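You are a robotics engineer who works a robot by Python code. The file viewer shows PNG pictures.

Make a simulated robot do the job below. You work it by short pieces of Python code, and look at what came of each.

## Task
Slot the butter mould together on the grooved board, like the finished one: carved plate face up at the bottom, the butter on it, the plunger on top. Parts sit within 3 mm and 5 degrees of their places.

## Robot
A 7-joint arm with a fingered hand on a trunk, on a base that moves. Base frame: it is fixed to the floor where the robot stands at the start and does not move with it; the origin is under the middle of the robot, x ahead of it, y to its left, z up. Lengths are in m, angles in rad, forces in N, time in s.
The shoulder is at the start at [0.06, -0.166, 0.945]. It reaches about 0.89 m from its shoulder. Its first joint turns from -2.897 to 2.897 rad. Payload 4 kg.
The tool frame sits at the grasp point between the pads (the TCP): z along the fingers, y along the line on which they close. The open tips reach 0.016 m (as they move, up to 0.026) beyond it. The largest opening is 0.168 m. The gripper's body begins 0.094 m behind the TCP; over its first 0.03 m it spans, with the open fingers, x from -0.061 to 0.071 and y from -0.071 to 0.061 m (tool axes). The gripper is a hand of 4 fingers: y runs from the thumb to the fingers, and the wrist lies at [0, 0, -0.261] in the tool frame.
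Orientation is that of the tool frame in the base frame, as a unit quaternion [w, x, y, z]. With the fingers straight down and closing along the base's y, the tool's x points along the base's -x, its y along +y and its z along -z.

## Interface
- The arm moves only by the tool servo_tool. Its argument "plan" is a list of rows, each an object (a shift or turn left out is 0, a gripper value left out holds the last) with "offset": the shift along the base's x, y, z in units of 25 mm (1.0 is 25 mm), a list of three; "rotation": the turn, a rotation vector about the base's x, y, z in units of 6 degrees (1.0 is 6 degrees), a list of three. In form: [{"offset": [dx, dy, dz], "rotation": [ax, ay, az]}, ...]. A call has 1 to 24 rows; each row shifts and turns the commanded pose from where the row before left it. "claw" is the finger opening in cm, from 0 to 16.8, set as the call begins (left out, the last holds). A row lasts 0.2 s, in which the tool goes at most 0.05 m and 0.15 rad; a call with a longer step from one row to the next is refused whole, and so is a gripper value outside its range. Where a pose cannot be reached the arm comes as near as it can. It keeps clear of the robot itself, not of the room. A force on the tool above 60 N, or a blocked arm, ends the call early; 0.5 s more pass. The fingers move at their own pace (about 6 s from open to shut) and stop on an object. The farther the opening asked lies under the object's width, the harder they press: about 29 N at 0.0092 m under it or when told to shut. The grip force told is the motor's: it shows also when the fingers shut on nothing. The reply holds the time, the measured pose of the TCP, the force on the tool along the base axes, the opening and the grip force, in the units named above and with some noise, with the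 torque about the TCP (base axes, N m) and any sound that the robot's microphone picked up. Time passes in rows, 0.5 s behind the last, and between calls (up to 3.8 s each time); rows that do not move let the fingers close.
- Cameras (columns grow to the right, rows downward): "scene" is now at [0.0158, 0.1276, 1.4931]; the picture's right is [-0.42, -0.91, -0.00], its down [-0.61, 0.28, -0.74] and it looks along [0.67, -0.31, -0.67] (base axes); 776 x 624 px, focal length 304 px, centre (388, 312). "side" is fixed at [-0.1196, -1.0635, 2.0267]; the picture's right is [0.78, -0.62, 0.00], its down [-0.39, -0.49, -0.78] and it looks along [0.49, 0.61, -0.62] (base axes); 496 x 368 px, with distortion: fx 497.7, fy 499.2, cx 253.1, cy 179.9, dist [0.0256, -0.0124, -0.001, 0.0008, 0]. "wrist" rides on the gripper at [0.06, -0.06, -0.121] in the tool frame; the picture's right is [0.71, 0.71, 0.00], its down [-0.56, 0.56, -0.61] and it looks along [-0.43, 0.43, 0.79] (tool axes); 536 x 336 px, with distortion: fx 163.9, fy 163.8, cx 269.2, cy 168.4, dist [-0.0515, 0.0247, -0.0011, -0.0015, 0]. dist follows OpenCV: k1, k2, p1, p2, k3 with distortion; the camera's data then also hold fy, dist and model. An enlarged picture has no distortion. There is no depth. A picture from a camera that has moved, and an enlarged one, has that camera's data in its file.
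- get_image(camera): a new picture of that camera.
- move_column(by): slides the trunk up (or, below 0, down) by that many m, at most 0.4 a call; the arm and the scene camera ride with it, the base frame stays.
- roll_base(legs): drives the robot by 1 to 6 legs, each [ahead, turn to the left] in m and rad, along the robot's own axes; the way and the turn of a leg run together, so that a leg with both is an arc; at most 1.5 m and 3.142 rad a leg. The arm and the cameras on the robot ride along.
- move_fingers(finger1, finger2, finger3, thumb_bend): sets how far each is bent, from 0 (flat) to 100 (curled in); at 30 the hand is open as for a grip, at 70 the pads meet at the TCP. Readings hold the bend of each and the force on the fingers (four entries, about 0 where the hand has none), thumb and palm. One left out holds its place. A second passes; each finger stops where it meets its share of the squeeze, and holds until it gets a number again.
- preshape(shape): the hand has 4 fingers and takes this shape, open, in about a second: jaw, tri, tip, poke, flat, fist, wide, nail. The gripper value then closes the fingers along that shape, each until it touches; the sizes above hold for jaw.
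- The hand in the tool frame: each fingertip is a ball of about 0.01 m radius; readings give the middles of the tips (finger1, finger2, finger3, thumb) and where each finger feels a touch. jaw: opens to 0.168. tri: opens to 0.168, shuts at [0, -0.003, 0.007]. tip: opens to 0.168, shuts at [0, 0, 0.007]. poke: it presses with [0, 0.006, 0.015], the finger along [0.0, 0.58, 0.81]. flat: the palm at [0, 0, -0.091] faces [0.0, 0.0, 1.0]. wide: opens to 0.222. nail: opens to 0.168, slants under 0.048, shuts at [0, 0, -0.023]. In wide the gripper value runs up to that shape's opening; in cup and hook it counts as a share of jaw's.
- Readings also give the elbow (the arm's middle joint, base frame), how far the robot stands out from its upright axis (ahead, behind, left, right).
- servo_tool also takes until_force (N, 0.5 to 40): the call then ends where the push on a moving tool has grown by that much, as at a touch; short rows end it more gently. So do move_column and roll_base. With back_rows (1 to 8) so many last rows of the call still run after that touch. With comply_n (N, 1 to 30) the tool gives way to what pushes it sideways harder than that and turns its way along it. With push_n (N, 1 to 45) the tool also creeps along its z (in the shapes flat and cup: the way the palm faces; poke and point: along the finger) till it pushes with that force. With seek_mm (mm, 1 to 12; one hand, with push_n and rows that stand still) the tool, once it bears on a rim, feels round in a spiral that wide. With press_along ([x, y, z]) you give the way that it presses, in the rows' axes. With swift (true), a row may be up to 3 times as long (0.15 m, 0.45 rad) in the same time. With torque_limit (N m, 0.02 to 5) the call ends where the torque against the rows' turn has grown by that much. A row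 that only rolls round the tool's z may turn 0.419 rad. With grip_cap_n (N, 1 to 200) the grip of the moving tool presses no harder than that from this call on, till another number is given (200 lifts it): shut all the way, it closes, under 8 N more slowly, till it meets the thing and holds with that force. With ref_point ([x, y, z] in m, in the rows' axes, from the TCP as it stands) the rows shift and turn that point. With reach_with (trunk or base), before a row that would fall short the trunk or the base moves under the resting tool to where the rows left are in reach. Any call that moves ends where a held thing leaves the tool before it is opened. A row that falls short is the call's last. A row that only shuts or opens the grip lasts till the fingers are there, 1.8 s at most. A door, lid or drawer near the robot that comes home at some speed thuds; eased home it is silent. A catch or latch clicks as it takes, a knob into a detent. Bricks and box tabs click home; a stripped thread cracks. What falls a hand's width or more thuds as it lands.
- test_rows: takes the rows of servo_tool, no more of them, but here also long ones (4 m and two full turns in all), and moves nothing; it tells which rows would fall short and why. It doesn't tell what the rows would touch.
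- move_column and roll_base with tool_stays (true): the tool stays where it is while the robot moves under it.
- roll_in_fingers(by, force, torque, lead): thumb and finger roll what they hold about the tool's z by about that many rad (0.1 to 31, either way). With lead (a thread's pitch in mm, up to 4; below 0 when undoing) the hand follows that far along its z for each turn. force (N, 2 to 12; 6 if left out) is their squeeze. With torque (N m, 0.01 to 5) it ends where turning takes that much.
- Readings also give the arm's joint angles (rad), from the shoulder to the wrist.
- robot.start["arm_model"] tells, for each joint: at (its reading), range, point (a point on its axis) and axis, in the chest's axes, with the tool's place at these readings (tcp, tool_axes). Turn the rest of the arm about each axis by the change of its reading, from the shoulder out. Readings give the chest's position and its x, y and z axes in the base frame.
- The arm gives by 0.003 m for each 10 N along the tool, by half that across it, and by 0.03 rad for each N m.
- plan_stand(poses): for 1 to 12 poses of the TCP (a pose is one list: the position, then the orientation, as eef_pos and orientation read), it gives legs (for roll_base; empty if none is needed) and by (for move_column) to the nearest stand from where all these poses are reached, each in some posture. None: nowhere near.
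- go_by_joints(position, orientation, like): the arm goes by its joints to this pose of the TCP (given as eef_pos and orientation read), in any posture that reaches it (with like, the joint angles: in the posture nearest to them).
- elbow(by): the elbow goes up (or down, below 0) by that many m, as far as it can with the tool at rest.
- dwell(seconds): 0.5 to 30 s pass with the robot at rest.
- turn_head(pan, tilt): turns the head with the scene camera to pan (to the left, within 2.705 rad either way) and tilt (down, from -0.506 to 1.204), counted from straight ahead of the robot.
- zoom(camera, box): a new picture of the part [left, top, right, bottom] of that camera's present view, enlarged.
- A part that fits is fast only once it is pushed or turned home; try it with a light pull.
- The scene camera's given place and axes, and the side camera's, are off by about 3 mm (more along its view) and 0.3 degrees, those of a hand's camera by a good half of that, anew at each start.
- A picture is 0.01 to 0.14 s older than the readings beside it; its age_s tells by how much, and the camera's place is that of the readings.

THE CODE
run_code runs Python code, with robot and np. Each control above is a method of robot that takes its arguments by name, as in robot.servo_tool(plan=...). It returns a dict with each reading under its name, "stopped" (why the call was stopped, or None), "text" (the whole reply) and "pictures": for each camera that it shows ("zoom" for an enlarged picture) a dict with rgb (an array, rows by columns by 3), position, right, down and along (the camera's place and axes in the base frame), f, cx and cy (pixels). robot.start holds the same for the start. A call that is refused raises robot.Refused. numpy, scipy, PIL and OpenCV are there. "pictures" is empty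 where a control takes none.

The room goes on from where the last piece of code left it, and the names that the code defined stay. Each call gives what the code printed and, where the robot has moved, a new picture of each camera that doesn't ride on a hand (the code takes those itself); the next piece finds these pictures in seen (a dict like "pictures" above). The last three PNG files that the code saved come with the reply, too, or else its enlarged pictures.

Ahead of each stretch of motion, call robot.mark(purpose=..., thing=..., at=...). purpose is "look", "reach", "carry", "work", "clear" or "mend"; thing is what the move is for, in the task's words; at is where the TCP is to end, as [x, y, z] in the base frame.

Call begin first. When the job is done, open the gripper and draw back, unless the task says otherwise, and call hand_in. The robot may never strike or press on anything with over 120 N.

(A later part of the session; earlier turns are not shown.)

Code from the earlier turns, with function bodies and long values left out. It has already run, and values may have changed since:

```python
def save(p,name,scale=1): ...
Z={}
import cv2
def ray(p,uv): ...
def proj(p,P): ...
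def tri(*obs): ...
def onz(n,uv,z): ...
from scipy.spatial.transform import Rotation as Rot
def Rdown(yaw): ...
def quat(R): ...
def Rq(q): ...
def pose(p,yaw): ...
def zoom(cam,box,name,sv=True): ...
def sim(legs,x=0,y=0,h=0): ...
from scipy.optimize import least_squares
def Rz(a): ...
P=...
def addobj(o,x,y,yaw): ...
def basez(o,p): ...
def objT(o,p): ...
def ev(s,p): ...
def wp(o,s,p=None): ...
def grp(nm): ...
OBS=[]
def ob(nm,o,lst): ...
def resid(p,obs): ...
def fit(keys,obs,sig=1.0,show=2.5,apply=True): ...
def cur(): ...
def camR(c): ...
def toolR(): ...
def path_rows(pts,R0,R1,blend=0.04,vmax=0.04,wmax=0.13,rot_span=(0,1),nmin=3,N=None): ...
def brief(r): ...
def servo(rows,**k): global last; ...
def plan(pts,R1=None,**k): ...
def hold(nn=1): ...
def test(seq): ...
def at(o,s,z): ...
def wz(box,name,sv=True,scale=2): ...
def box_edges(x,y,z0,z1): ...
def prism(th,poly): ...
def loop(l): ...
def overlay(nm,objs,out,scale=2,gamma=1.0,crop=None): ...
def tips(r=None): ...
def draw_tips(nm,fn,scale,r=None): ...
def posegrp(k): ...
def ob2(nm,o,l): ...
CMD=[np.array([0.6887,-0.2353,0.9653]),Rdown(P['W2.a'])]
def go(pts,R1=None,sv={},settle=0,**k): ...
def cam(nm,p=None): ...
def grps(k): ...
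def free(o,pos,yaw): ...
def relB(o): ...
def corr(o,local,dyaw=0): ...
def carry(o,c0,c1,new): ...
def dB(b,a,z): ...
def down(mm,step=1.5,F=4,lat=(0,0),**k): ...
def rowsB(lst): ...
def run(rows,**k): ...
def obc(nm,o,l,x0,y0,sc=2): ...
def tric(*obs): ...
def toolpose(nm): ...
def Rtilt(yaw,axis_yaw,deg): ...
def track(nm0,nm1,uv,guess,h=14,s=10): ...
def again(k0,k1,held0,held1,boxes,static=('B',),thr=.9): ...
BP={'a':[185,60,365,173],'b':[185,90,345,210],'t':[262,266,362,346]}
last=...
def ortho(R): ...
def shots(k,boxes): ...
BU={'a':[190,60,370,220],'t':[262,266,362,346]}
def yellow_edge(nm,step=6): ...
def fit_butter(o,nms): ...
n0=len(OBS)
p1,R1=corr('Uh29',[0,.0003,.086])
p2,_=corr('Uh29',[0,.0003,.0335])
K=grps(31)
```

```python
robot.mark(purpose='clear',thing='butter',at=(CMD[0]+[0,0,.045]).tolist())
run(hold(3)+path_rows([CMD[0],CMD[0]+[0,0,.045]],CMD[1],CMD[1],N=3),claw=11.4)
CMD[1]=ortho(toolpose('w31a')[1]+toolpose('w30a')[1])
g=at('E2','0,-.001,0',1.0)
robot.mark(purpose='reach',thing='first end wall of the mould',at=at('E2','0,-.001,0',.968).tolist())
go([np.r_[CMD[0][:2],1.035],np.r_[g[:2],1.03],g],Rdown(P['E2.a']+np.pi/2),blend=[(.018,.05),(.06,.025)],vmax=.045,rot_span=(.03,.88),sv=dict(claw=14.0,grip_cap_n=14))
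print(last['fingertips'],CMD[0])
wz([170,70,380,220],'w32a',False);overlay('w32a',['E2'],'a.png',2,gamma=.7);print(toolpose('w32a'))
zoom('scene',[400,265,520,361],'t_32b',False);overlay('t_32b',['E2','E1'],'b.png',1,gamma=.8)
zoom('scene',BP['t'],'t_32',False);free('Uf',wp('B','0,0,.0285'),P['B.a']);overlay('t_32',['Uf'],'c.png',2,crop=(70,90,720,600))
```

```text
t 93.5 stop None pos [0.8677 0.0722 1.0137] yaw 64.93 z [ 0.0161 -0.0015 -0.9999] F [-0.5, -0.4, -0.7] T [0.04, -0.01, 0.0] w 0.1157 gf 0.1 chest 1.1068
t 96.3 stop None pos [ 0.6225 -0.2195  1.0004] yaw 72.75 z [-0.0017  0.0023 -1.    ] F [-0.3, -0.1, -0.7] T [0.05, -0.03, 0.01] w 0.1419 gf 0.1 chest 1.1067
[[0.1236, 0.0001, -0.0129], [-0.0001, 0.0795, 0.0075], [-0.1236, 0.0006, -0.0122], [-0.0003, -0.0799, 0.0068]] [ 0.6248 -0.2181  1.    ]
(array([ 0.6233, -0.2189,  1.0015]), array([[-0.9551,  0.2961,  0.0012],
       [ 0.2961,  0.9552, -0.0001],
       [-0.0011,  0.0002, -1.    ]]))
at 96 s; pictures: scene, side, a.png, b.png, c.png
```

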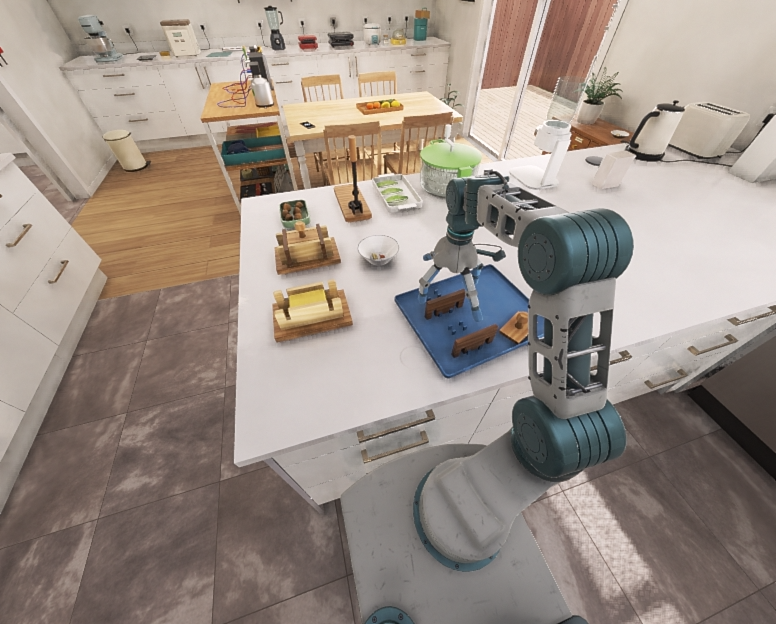

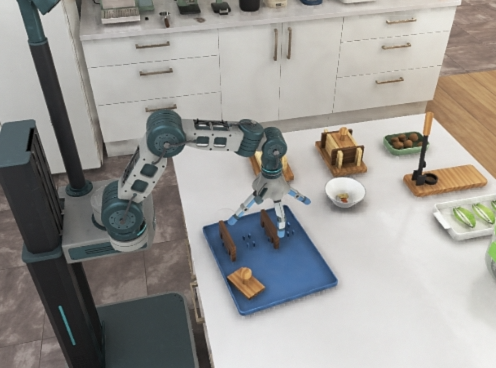

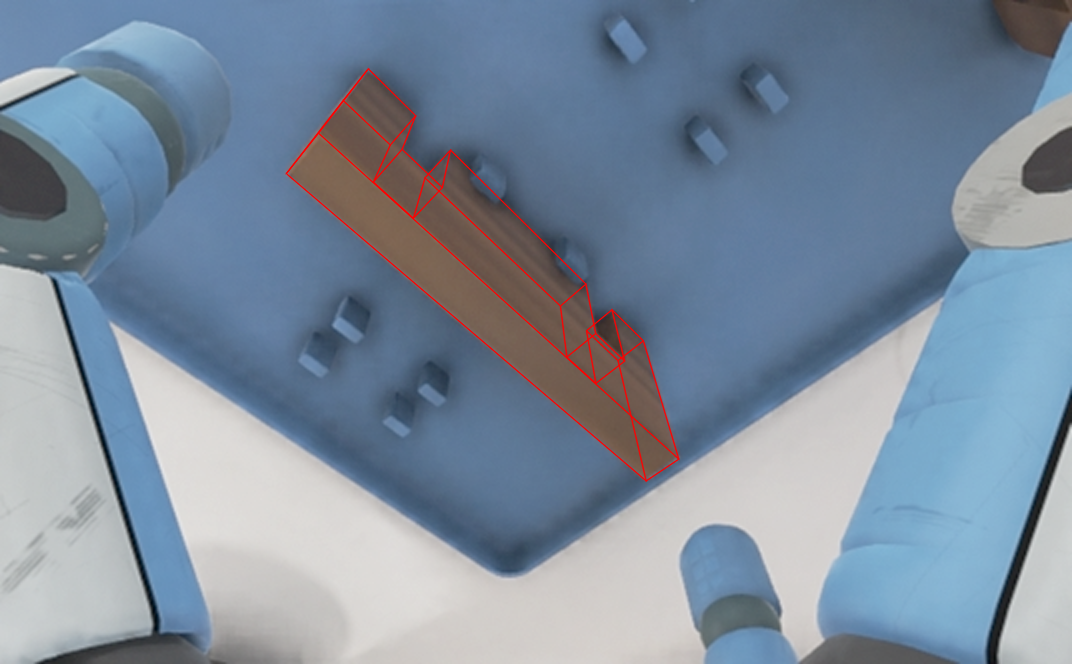

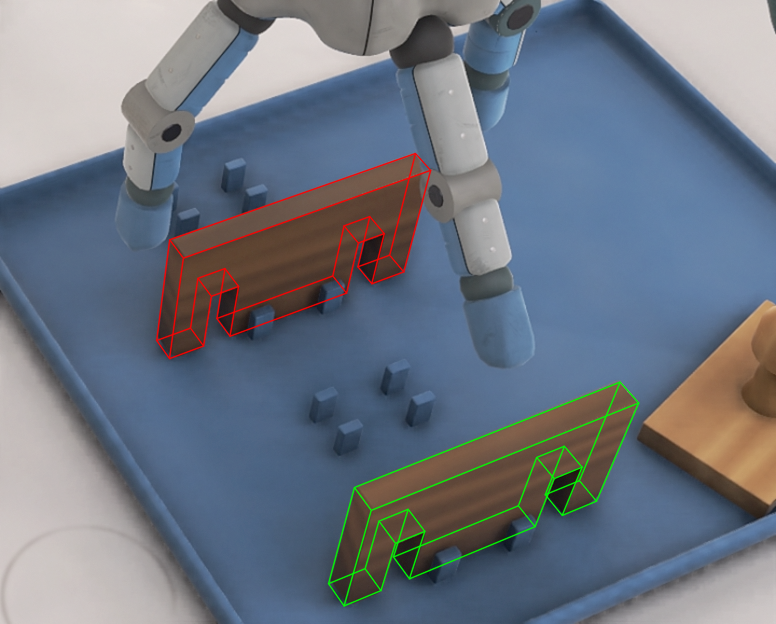

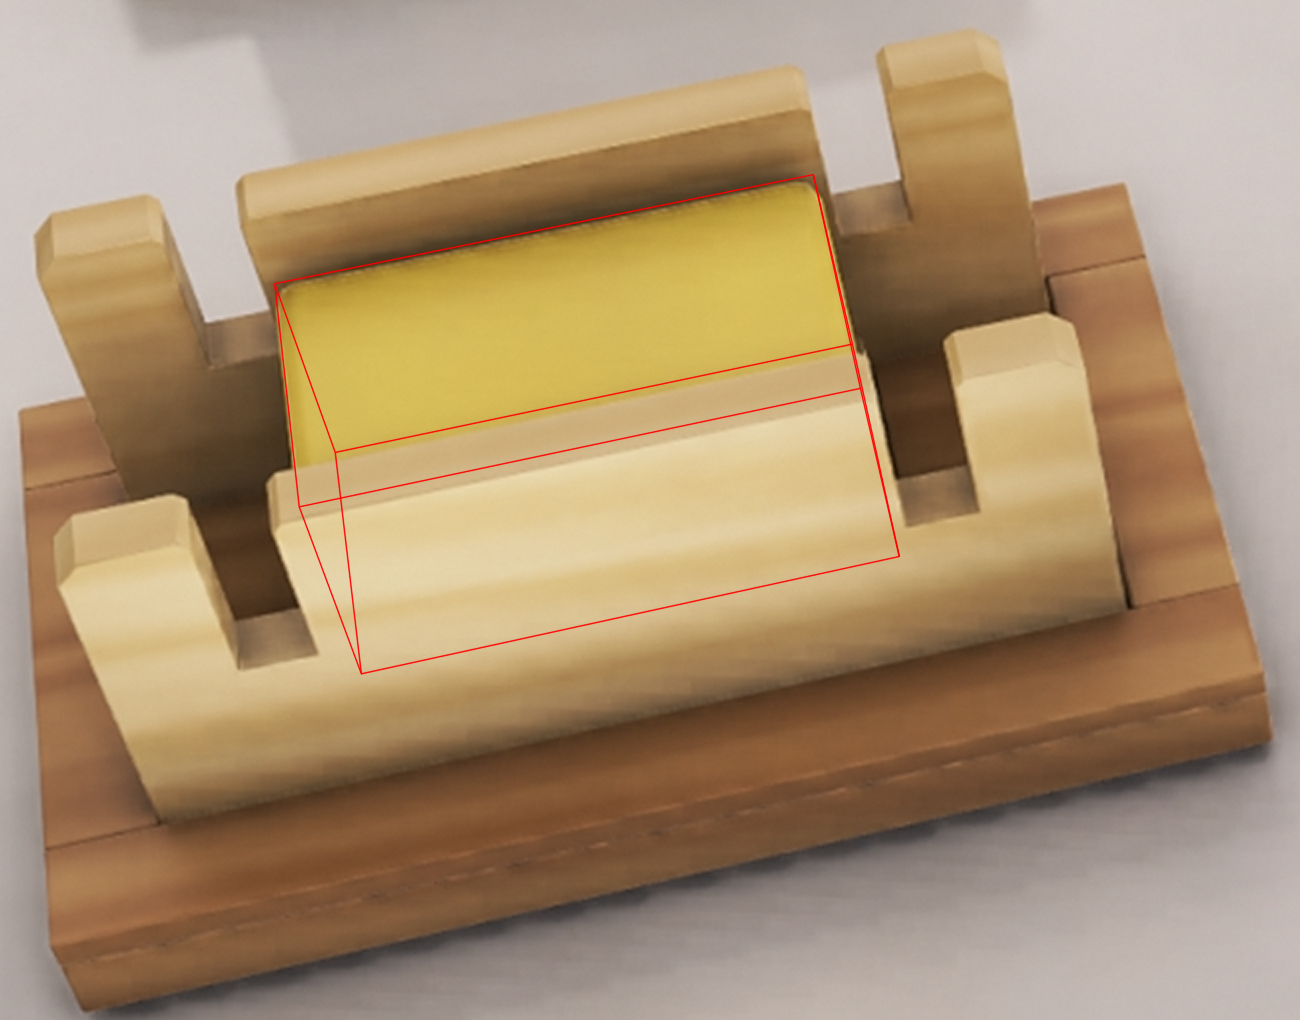

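```python
CMD[0]=np.array([0.6231,-0.2190,1.001])
go([at('E2','0,-.0005,0',.968)],vmax=.013)
run(hold(1),claw=10.6,grip_cap_n=14);print(last.get('touch'),last['finger forces'],last['fingertips'])
wz([170,70,380,220],'w33a',False);overlay('w33a',['E2'],'a.png',2,gamma=.7);print(toolpose('w33a')[0],CMD[0])
zoom('scene',[400,265,520,361],'t_33b',False);overlay('t_33b',['E2','E1'],'b.png',1,gamma=.8)
test([(np.r_[CMD[0][:2],1.055],CMD[1]),(at('B','0,.0565,0',1.06),-25.4),(at('B','0,.0565,0',.985),-25.4)])
```

```text
t 97.4 stop None pos [ 0.625  -0.2173  0.9662] yaw 72.75 z [-0.0017  0.0023 -1.    ] F [0.0, -0.4, 0.5] T [-0.01, 0.02, -0.01] w 0.1419 gf 0.1 chest 1.1067
t 98.7 stop None pos [ 0.6252 -0.2172  0.9662] yaw 72.75 z [-0.0017  0.0023 -1.    ] F [-0.7, -0.5, 0.2] T [-0.01, 0.0, 0.02] w 0.1157 gf 14.7 chest 1.1067
[None, [0.0004, 0.0624, 0.007], None, [0.0007, -0.0603, 0.0066]] [0.1, 14.5, 0.0, 0.0, 14.7, 0.0] [[0.113, -0.0006, -0.0024], [0.0005, 0.0681, 0.0066], [-0.1122, -0.0004, -0.0038], [-0.0002, -0.067, 0.007]]
[ 0.6255 -0.2165  0.9674] [ 0.6249 -0.2176  0.968 ]
every row is in reach
fingertips at the last pose, as now bent (base frame): [[0.94, 0.226, 0.988], [0.954, 0.095, 0.978], [0.844, 0.023, 0.989], [0.832, 0.153, 0.979]]
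at 99 s; pictures: scene, side, a.png, b.png
```

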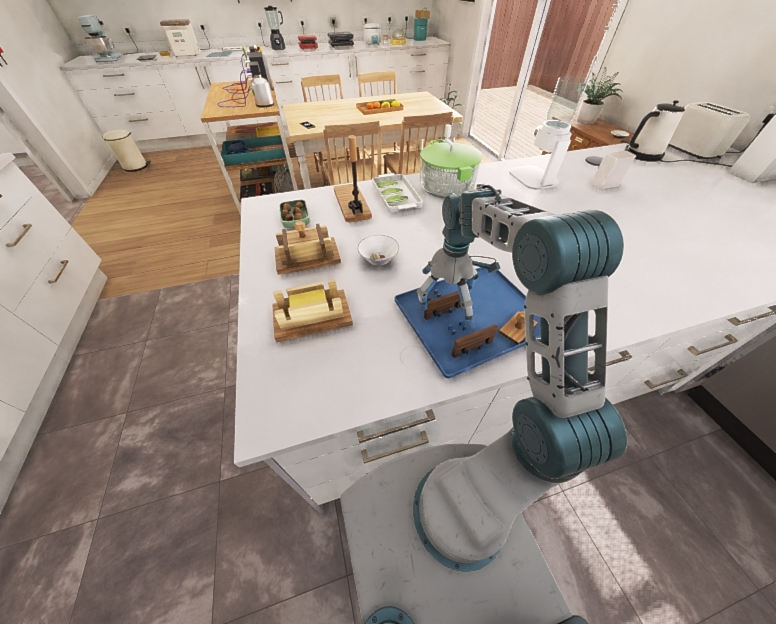

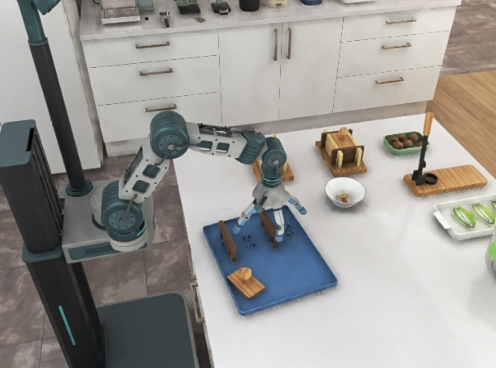

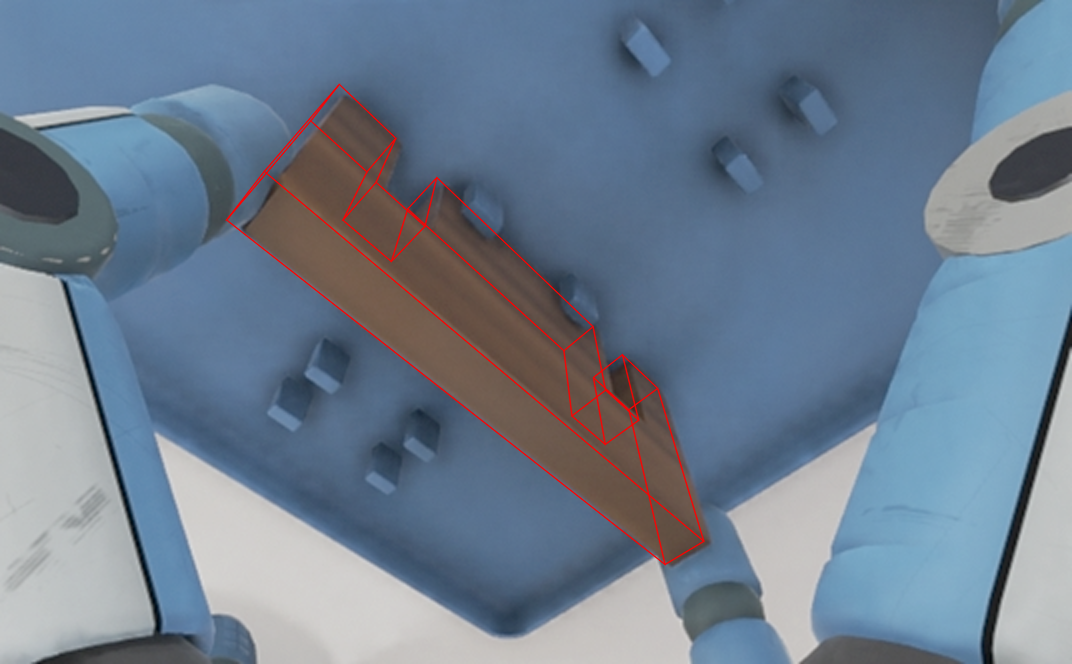

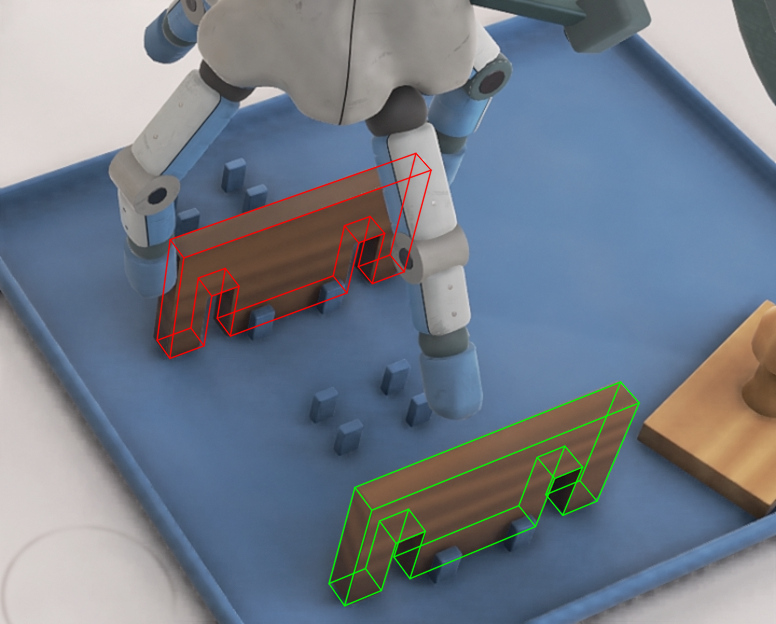

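```python
last=robot.move_fingers(finger1=0,finger3=0);brief(last);print(last.get('touch'),last['finger forces'],last['fingertips'])
BE={'a':[195,75,345,215],'b':[235,40,385,134],'t':[255,262,355,342]}
if min(last['finger forces'][1],last['finger forces'][4])>9:
    tgt=at('B','-.001,.0569,0',1.058)
    robot.mark(purpose='carry',thing='first end wall, into the left slots of the long walls',at=at('B','-.001,.0569,0',.984).tolist())
    go([np.r_[CMD[0][:2],1.065],np.r_[tgt[:2],1.072],tgt],Rdown(P['B.a']),blend=[(.05,.04),(.04,.014)],vmax=.034,rot_span=(.16,.9),settle=1)
    print(last.get('touch'),last['finger forces'],last['fingertips'],last['joint angles'])
    shots(34,BE);K=grps(34)+carry('E2','w33a','w34a','Eh34')
    overlay('w34a',[],'a.png',2,gamma=.7);overlay('t_34',[],'c.png',2,crop=(80,20,700,520),gamma=.75)
    zoom('side',[238,112,300,185],'d_34',False);overlay('d_34',[],'b.png',3,gamma=.75)
```

```text
t 99.6 stop None pos [ 0.6253 -0.2172  0.9662] yaw 72.75 z [-0.0017  0.0023 -1.    ] F [-0.7, -0.1, 0.3] T [-0.03, 0.02, 0.03] w 0.1219 gf 14.0 chest 1.1067
[None, [0.0002, 0.0621, 0.0068], None, [0.001, -0.0598, 0.0059]] [0.0, 13.7, 0.2, 0.1, 13.7, 0.0] [[0.1179, 0.0001, -0.0083], [0.0005, 0.0681, 0.0066], [-0.123, -0.0005, -0.0133], [-0.0002, -0.067, 0.007]]
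t 104.9 stop None pos [0.8928 0.1261 1.0559] yaw -25.58 z [ 0.0023  0.0038 -1.    ] F [-0.3, -0.3, -0.2] T [0.04, 0.04, 0.03] w 0.1226 gf 13.6 chest 1.1064
[None, [0.0003, 0.0626, 0.0069], None, [-0.0003, -0.0601, 0.0069]] [0.0, 13.7, 0.0, 0.0, 13.7, 0.0] [[0.1179, 0.0001, -0.0083], [0.0005, 0.0681, 0.0066], [-0.1243, 0.0004, -0.0142], [-0.0002, -0.067, 0.007]] [0.164, -0.744, 0.674, 0.92, -0.113, 1.545, 0.707]
at 105 s; pictures: scene, side, a.png, c.png, b.png
```

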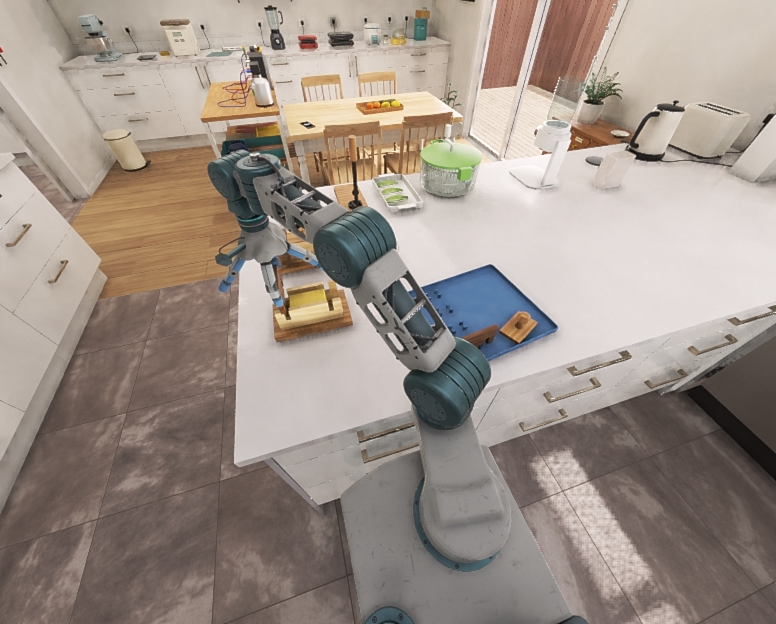

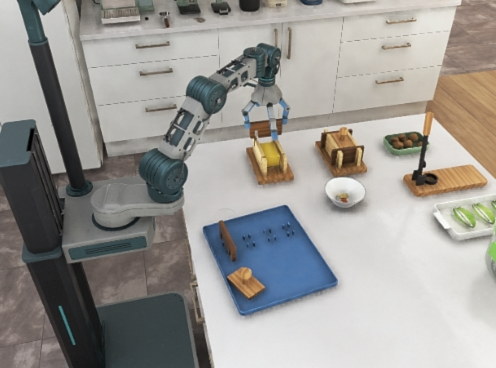

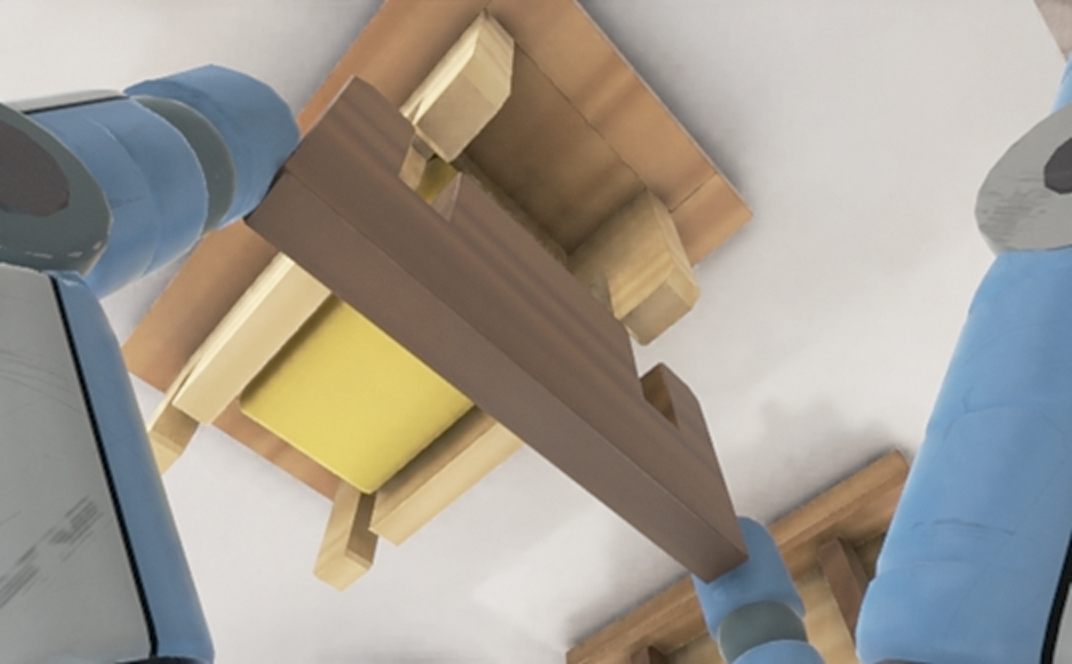

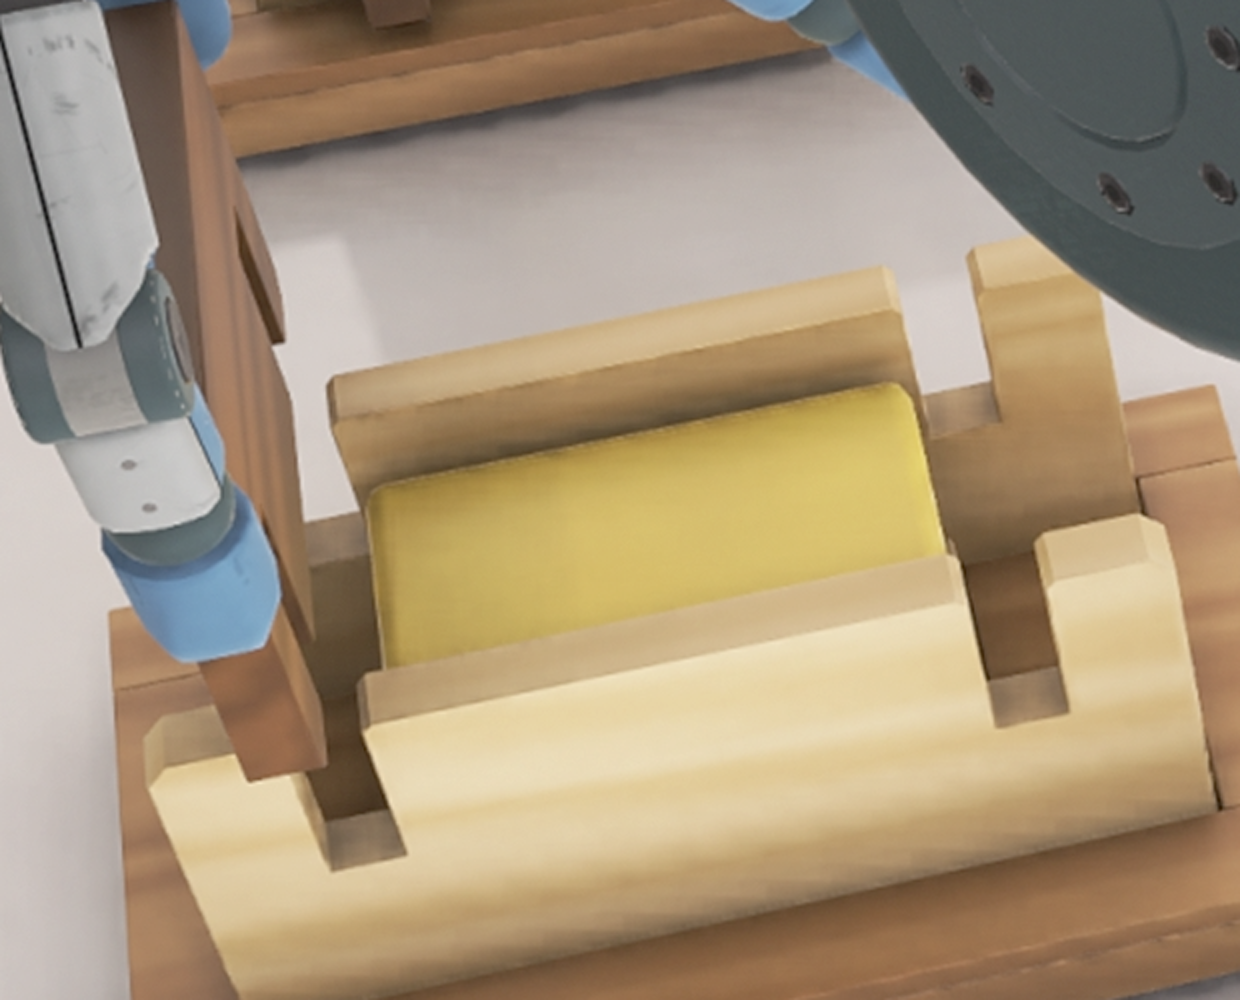

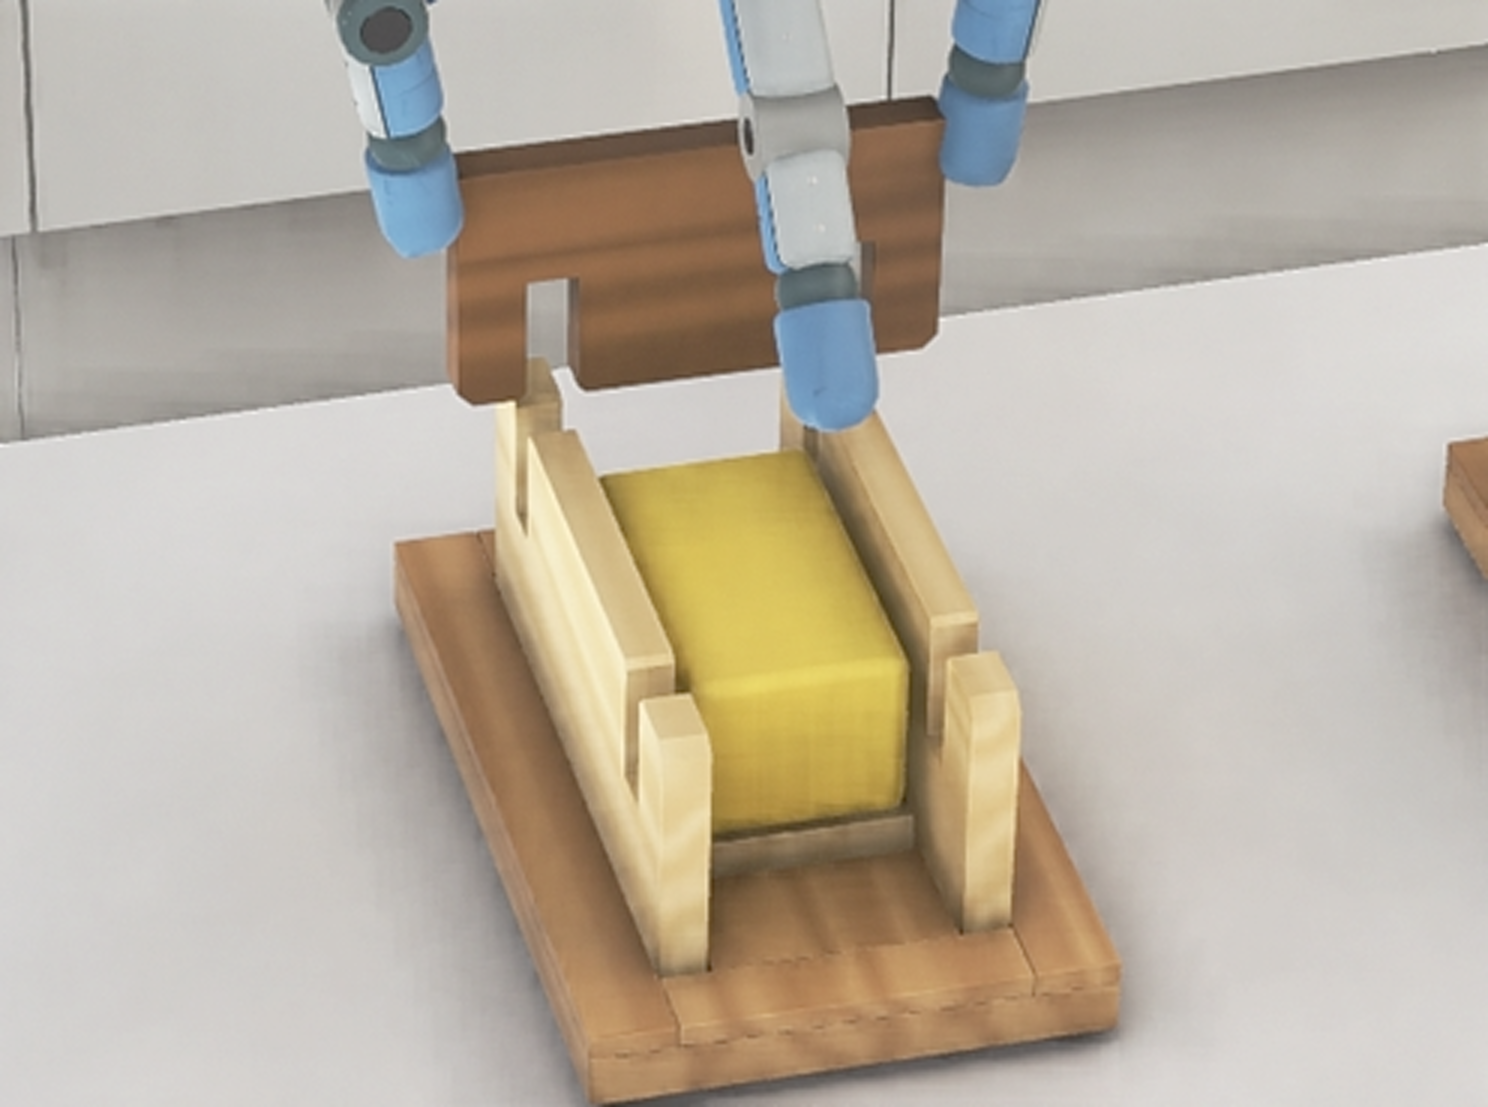

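```python
n0=len(OBS);P.update(EC=.003,ED=.002)
ob2('w34a','Eh34',[('ET,-EL,EH',243,220),('-ET,-EL,EH',283,167),('ET,EL,EH',708,585),('-ET,EL,EH',750,558),('-ET,-EL,EC',354,74),('-ET,-E2,ED',415,125),('-ET,-E1,ED',462,171),('-ET,-E2,EZ',398,178),('-ET,-E1,EZ',449,222),('-ET,E2,EZ',678,428),('-ET,E1,EZ',643,398),('-ET,E2,ED',662,362),('-ET,EL,EC',698,399)])
ob2('w34a','B',[('BW,BL,BH',753,215),('GW,BL,BH',718,172),('-GW,GL,BH',485,8)])
ob2('w34a','Wf',[('WT,-S1+C,WH',397,546)]);ob2('w34a','Wn',[('WT,-S1+C,WH',207,425)])
obc('d_34','Eh34',[('ET,-E2,EZ',526,283),('ET,-E1,EZ',579,277),('ET,E2,EZ',876,241),('ET,EL,EH',944,118),('-ET,EL,EH',934,95)],0,0,3)
obc('d_34','B',[('-BW,BL,BH',394,543),('-BW,-BL,BH',588,1040),('BW,-BL,BH',1121,960),('-BW,-BL,0',592,1104)],0,0,3)
obc('d_34','Wn',[('-WT,S1,SZ',526,537),('-WT,-S2,SZ',637,803)],0,0,3)
obc('t_34','Eh34',[('-ET,-EL,EC',249,782),('ET,-EL,EC',327,766),('ET,E2,EZ',236,205)],80,20)
obc('t_34','Wn',[('-WT,S2,SZ',332,871),('-WT,S1,SZ',408,855),('-WT,-S1,SZ',997,728),('-WT,-S2,SZ',1071,711)],80,20)
obc('t_34','Wf',[('-WT,-S1,SZ',931,439),('-WT,-S2,SZ',1002,423)],80,20)
obc('t_34','B',[('BW,BL,BH',108,611),('BW,-BL,BH',1215,385),('GW,-GL,BH',1139,479),('-GW,-GL,BH',1223,810)],80,20)
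_=fit(K+['EC','ED','cd0','cd1'],OBS[n0:])
def relE(o):
    R,T=objT(o,P);RB,TB=objT('B',P)
    print(o,'foot',((T-TB)@RB*1000).round(2),'slot tops',((wp(o,'0,0,EZ')-TB)@RB*1000).round(2),'rot deg',np.degrees(Rot.from_matrix(RB.T@R@Rz(np.pi/2)).as_rotvec()).round(2))
relE('Eh34')
```

```text
rms 0.61
cp34_0=0.4±0.4; cp34_1=1.1±0.5; cp34_2=-0.1±0.4; cp34_3=-0.10±0.11°; cp34_4=0.12±0.10°; cp34_5=-0.02±0.09°; cq34_0=-0.1±0.2; cq34_1=-0.1±0.1; cq34_2=0.1±0.5; Eh34.x=895.0±0.3; Eh34.y=126.9±0.2; Eh34.z=994.6±0.4; Eh34.a=-115.40±0.16°; Eh34.r=-0.38±0.22°; Eh34.p=-0.04±0.33°; EC=3.0±0.5; ED=1.0±1.0; cd0=2.2±0.3; cd1=-1.7±0.3
Eh34 foot [ 1.39 60.59 91.54] slot tops [  1.6   60.62 124.46] rot deg [-0.04  0.38  0.02]
at 105 s; pictures: none, as the robot has not moved
```

```python
p1,R1=corr('Eh34',[.0001,.0569,.0875],-np.pi/2)
go([p1],R1,nmin=3)
BE={'a':[195,75,345,215],'t':[255,262,355,342]}
again(34,35,'Eh34','Eh35',BE,static=('B','Wn','Wf'),thr=.93);relE('Eh35')
overlay('w35a',['Eh35'],'a.png',2,gamma=.7)
```

```text
t 105.8 stop None pos [0.8884 0.1226 1.0522] yaw -25.58 z [ 0.0093 -0.0036 -0.9999] F [0.3, 0.9, -1.5] T [0.01, 0.02, -0.05] w 0.1226 gf 13.9 chest 1.1069
tracked {('w35a', 'Eh35'): 9, ('w35a', 'B'): 2, ('w35a', 'Wf'): 1, ('w35a', 'Wn'): 1, ('t_35', 'Eh35'): 1, ('t_35', 'Wn'): 4, ('t_35', 'Wf'): 2, ('t_35', 'B'): 3}
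rms 0.53
cp35_0=0.3±0.4; cp35_1=0.1±0.4; cp35_2=0.0±0.4; cp35_3=0.01±0.09°; cp35_4=0.10±0.10°; cp35_5=-0.04±0.10°; cq35_0=-0.1±0.2; cq35_1=0.0±0.1; cq35_2=0.1±0.5; Eh35.x=891.9±0.4; Eh35.y=122.7±0.4; Eh35.z=990.9±0.6; Eh35.a=-115.40±0.25°; Eh35.r=0.36±0.35°; Eh35.p=-0.19±0.37°
Eh35 in board frame mm [ 0.44 55.41 87.82] rot deg [  0.13  -0.44 -89.99]
Eh35 foot [ 0.44 55.41 87.82] slot tops [  0.23  55.52 120.74] rot deg [-0.19 -0.36  0.01]
at 106 s; pictures: scene, side, a.png
```

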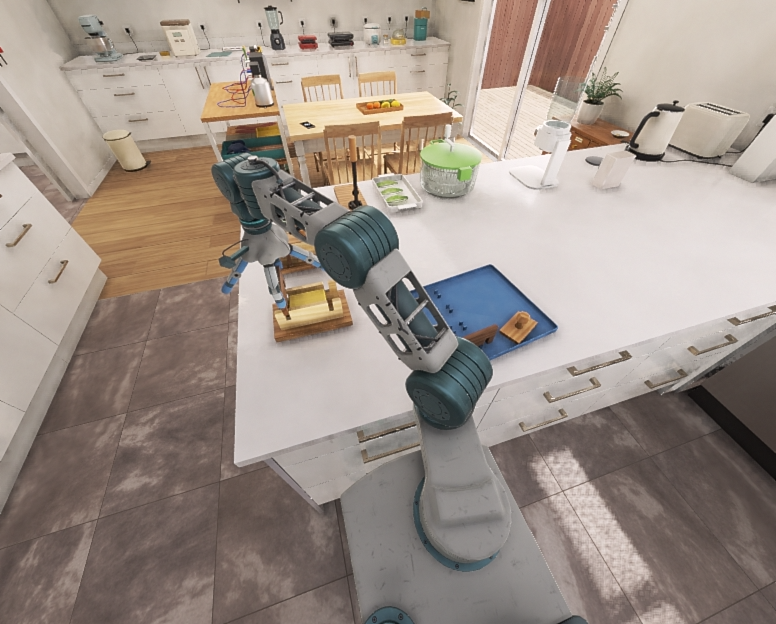

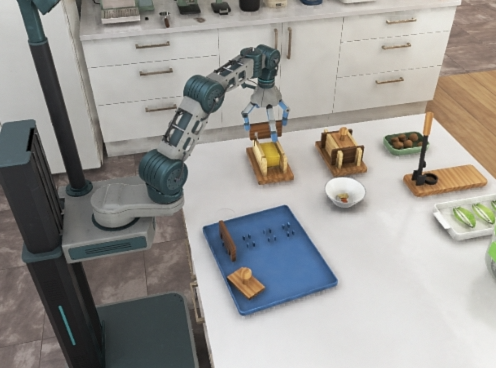

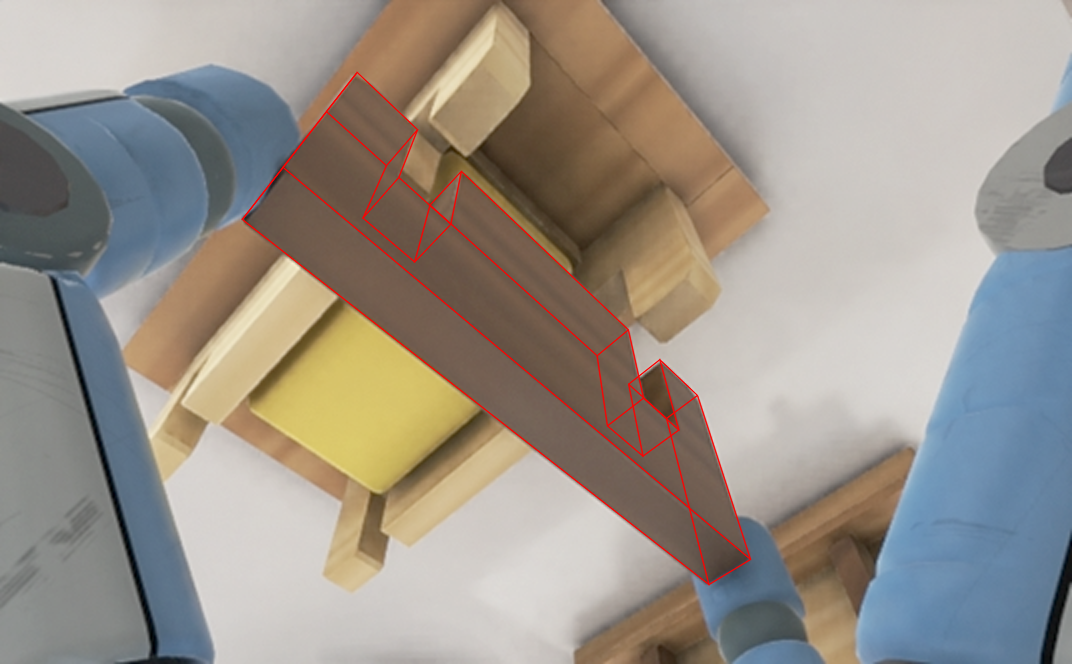

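```python
run(rowsB([((-.1,.45,-1.5),(0,0,0)),((-.1,.45,-3),(0,0,0))]+[((0,0,-4.5),(0,0,0))]*5+[((0,0,-3),(0,0,0))]),until_force=3)
again(35,36,'Eh35','Eh36',BE,static=('B','Wn','Wf'),thr=.93);relE('Eh36')
overlay('w36a',['Wn','Wf'],'a.png',2,gamma=.7);overlay('t_36',[],'c.png',2,crop=(80,20,700,520),gamma=.75)
zoom('side',[238,112,300,185],'d_36',False);overlay('d_36',['Eh36'],'b.png',3,gamma=.75)
```

```text
t 107.8 stop None pos [0.8886 0.1249 1.0228] yaw -25.58 z [ 0.0121 -0.0042 -0.9999] F [-0.1, -0.1, -0.5] T [-0.01, -0.02, 0.01] w 0.1226 gf 13.8 chest 1.1069
tracked {('w36a', 'Eh36'): 4, ('w36a', 'B'): 2, ('w36a', 'Wf'): 1, ('t_36', 'Eh36'): 1, ('t_36', 'Wn'): 2, ('t_36', 'Wf'): 2, ('t_36', 'B'): 2}
rms 0.9
   ('t_36', 'Wf', '-WT,-S1,SZ') [1.4 3. ]
cp36_0=0.1±0.4; cp36_1=0.2±0.4; cp36_2=0.3±0.5; cp36_3=-0.04±0.09°; cp36_4=0.03±0.09°; cp36_5=-0.03±0.11°; cq36_0=-0.1±0.2; cq36_1=-0.1±0.2; cq36_2=0.0±0.5; Eh36.x=892.3±0.6; Eh36.y=125.2±0.5; Eh36.z=962.2±0.7; Eh36.a=-115.79±0.34°; Eh36.r=0.59±0.43°; Eh36.p=-0.56±0.54°
Eh36 in board frame mm [-0.31 57.86 59.14] rot deg [  0.02  -0.9  -90.37]
Eh36 foot [-0.31 57.86 59.14] slot tops [-0.65 58.18 92.05] rot deg [-0.56 -0.58 -0.37]
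at 108 s; pictures: scene, side, a.png, c.png, b.png
```

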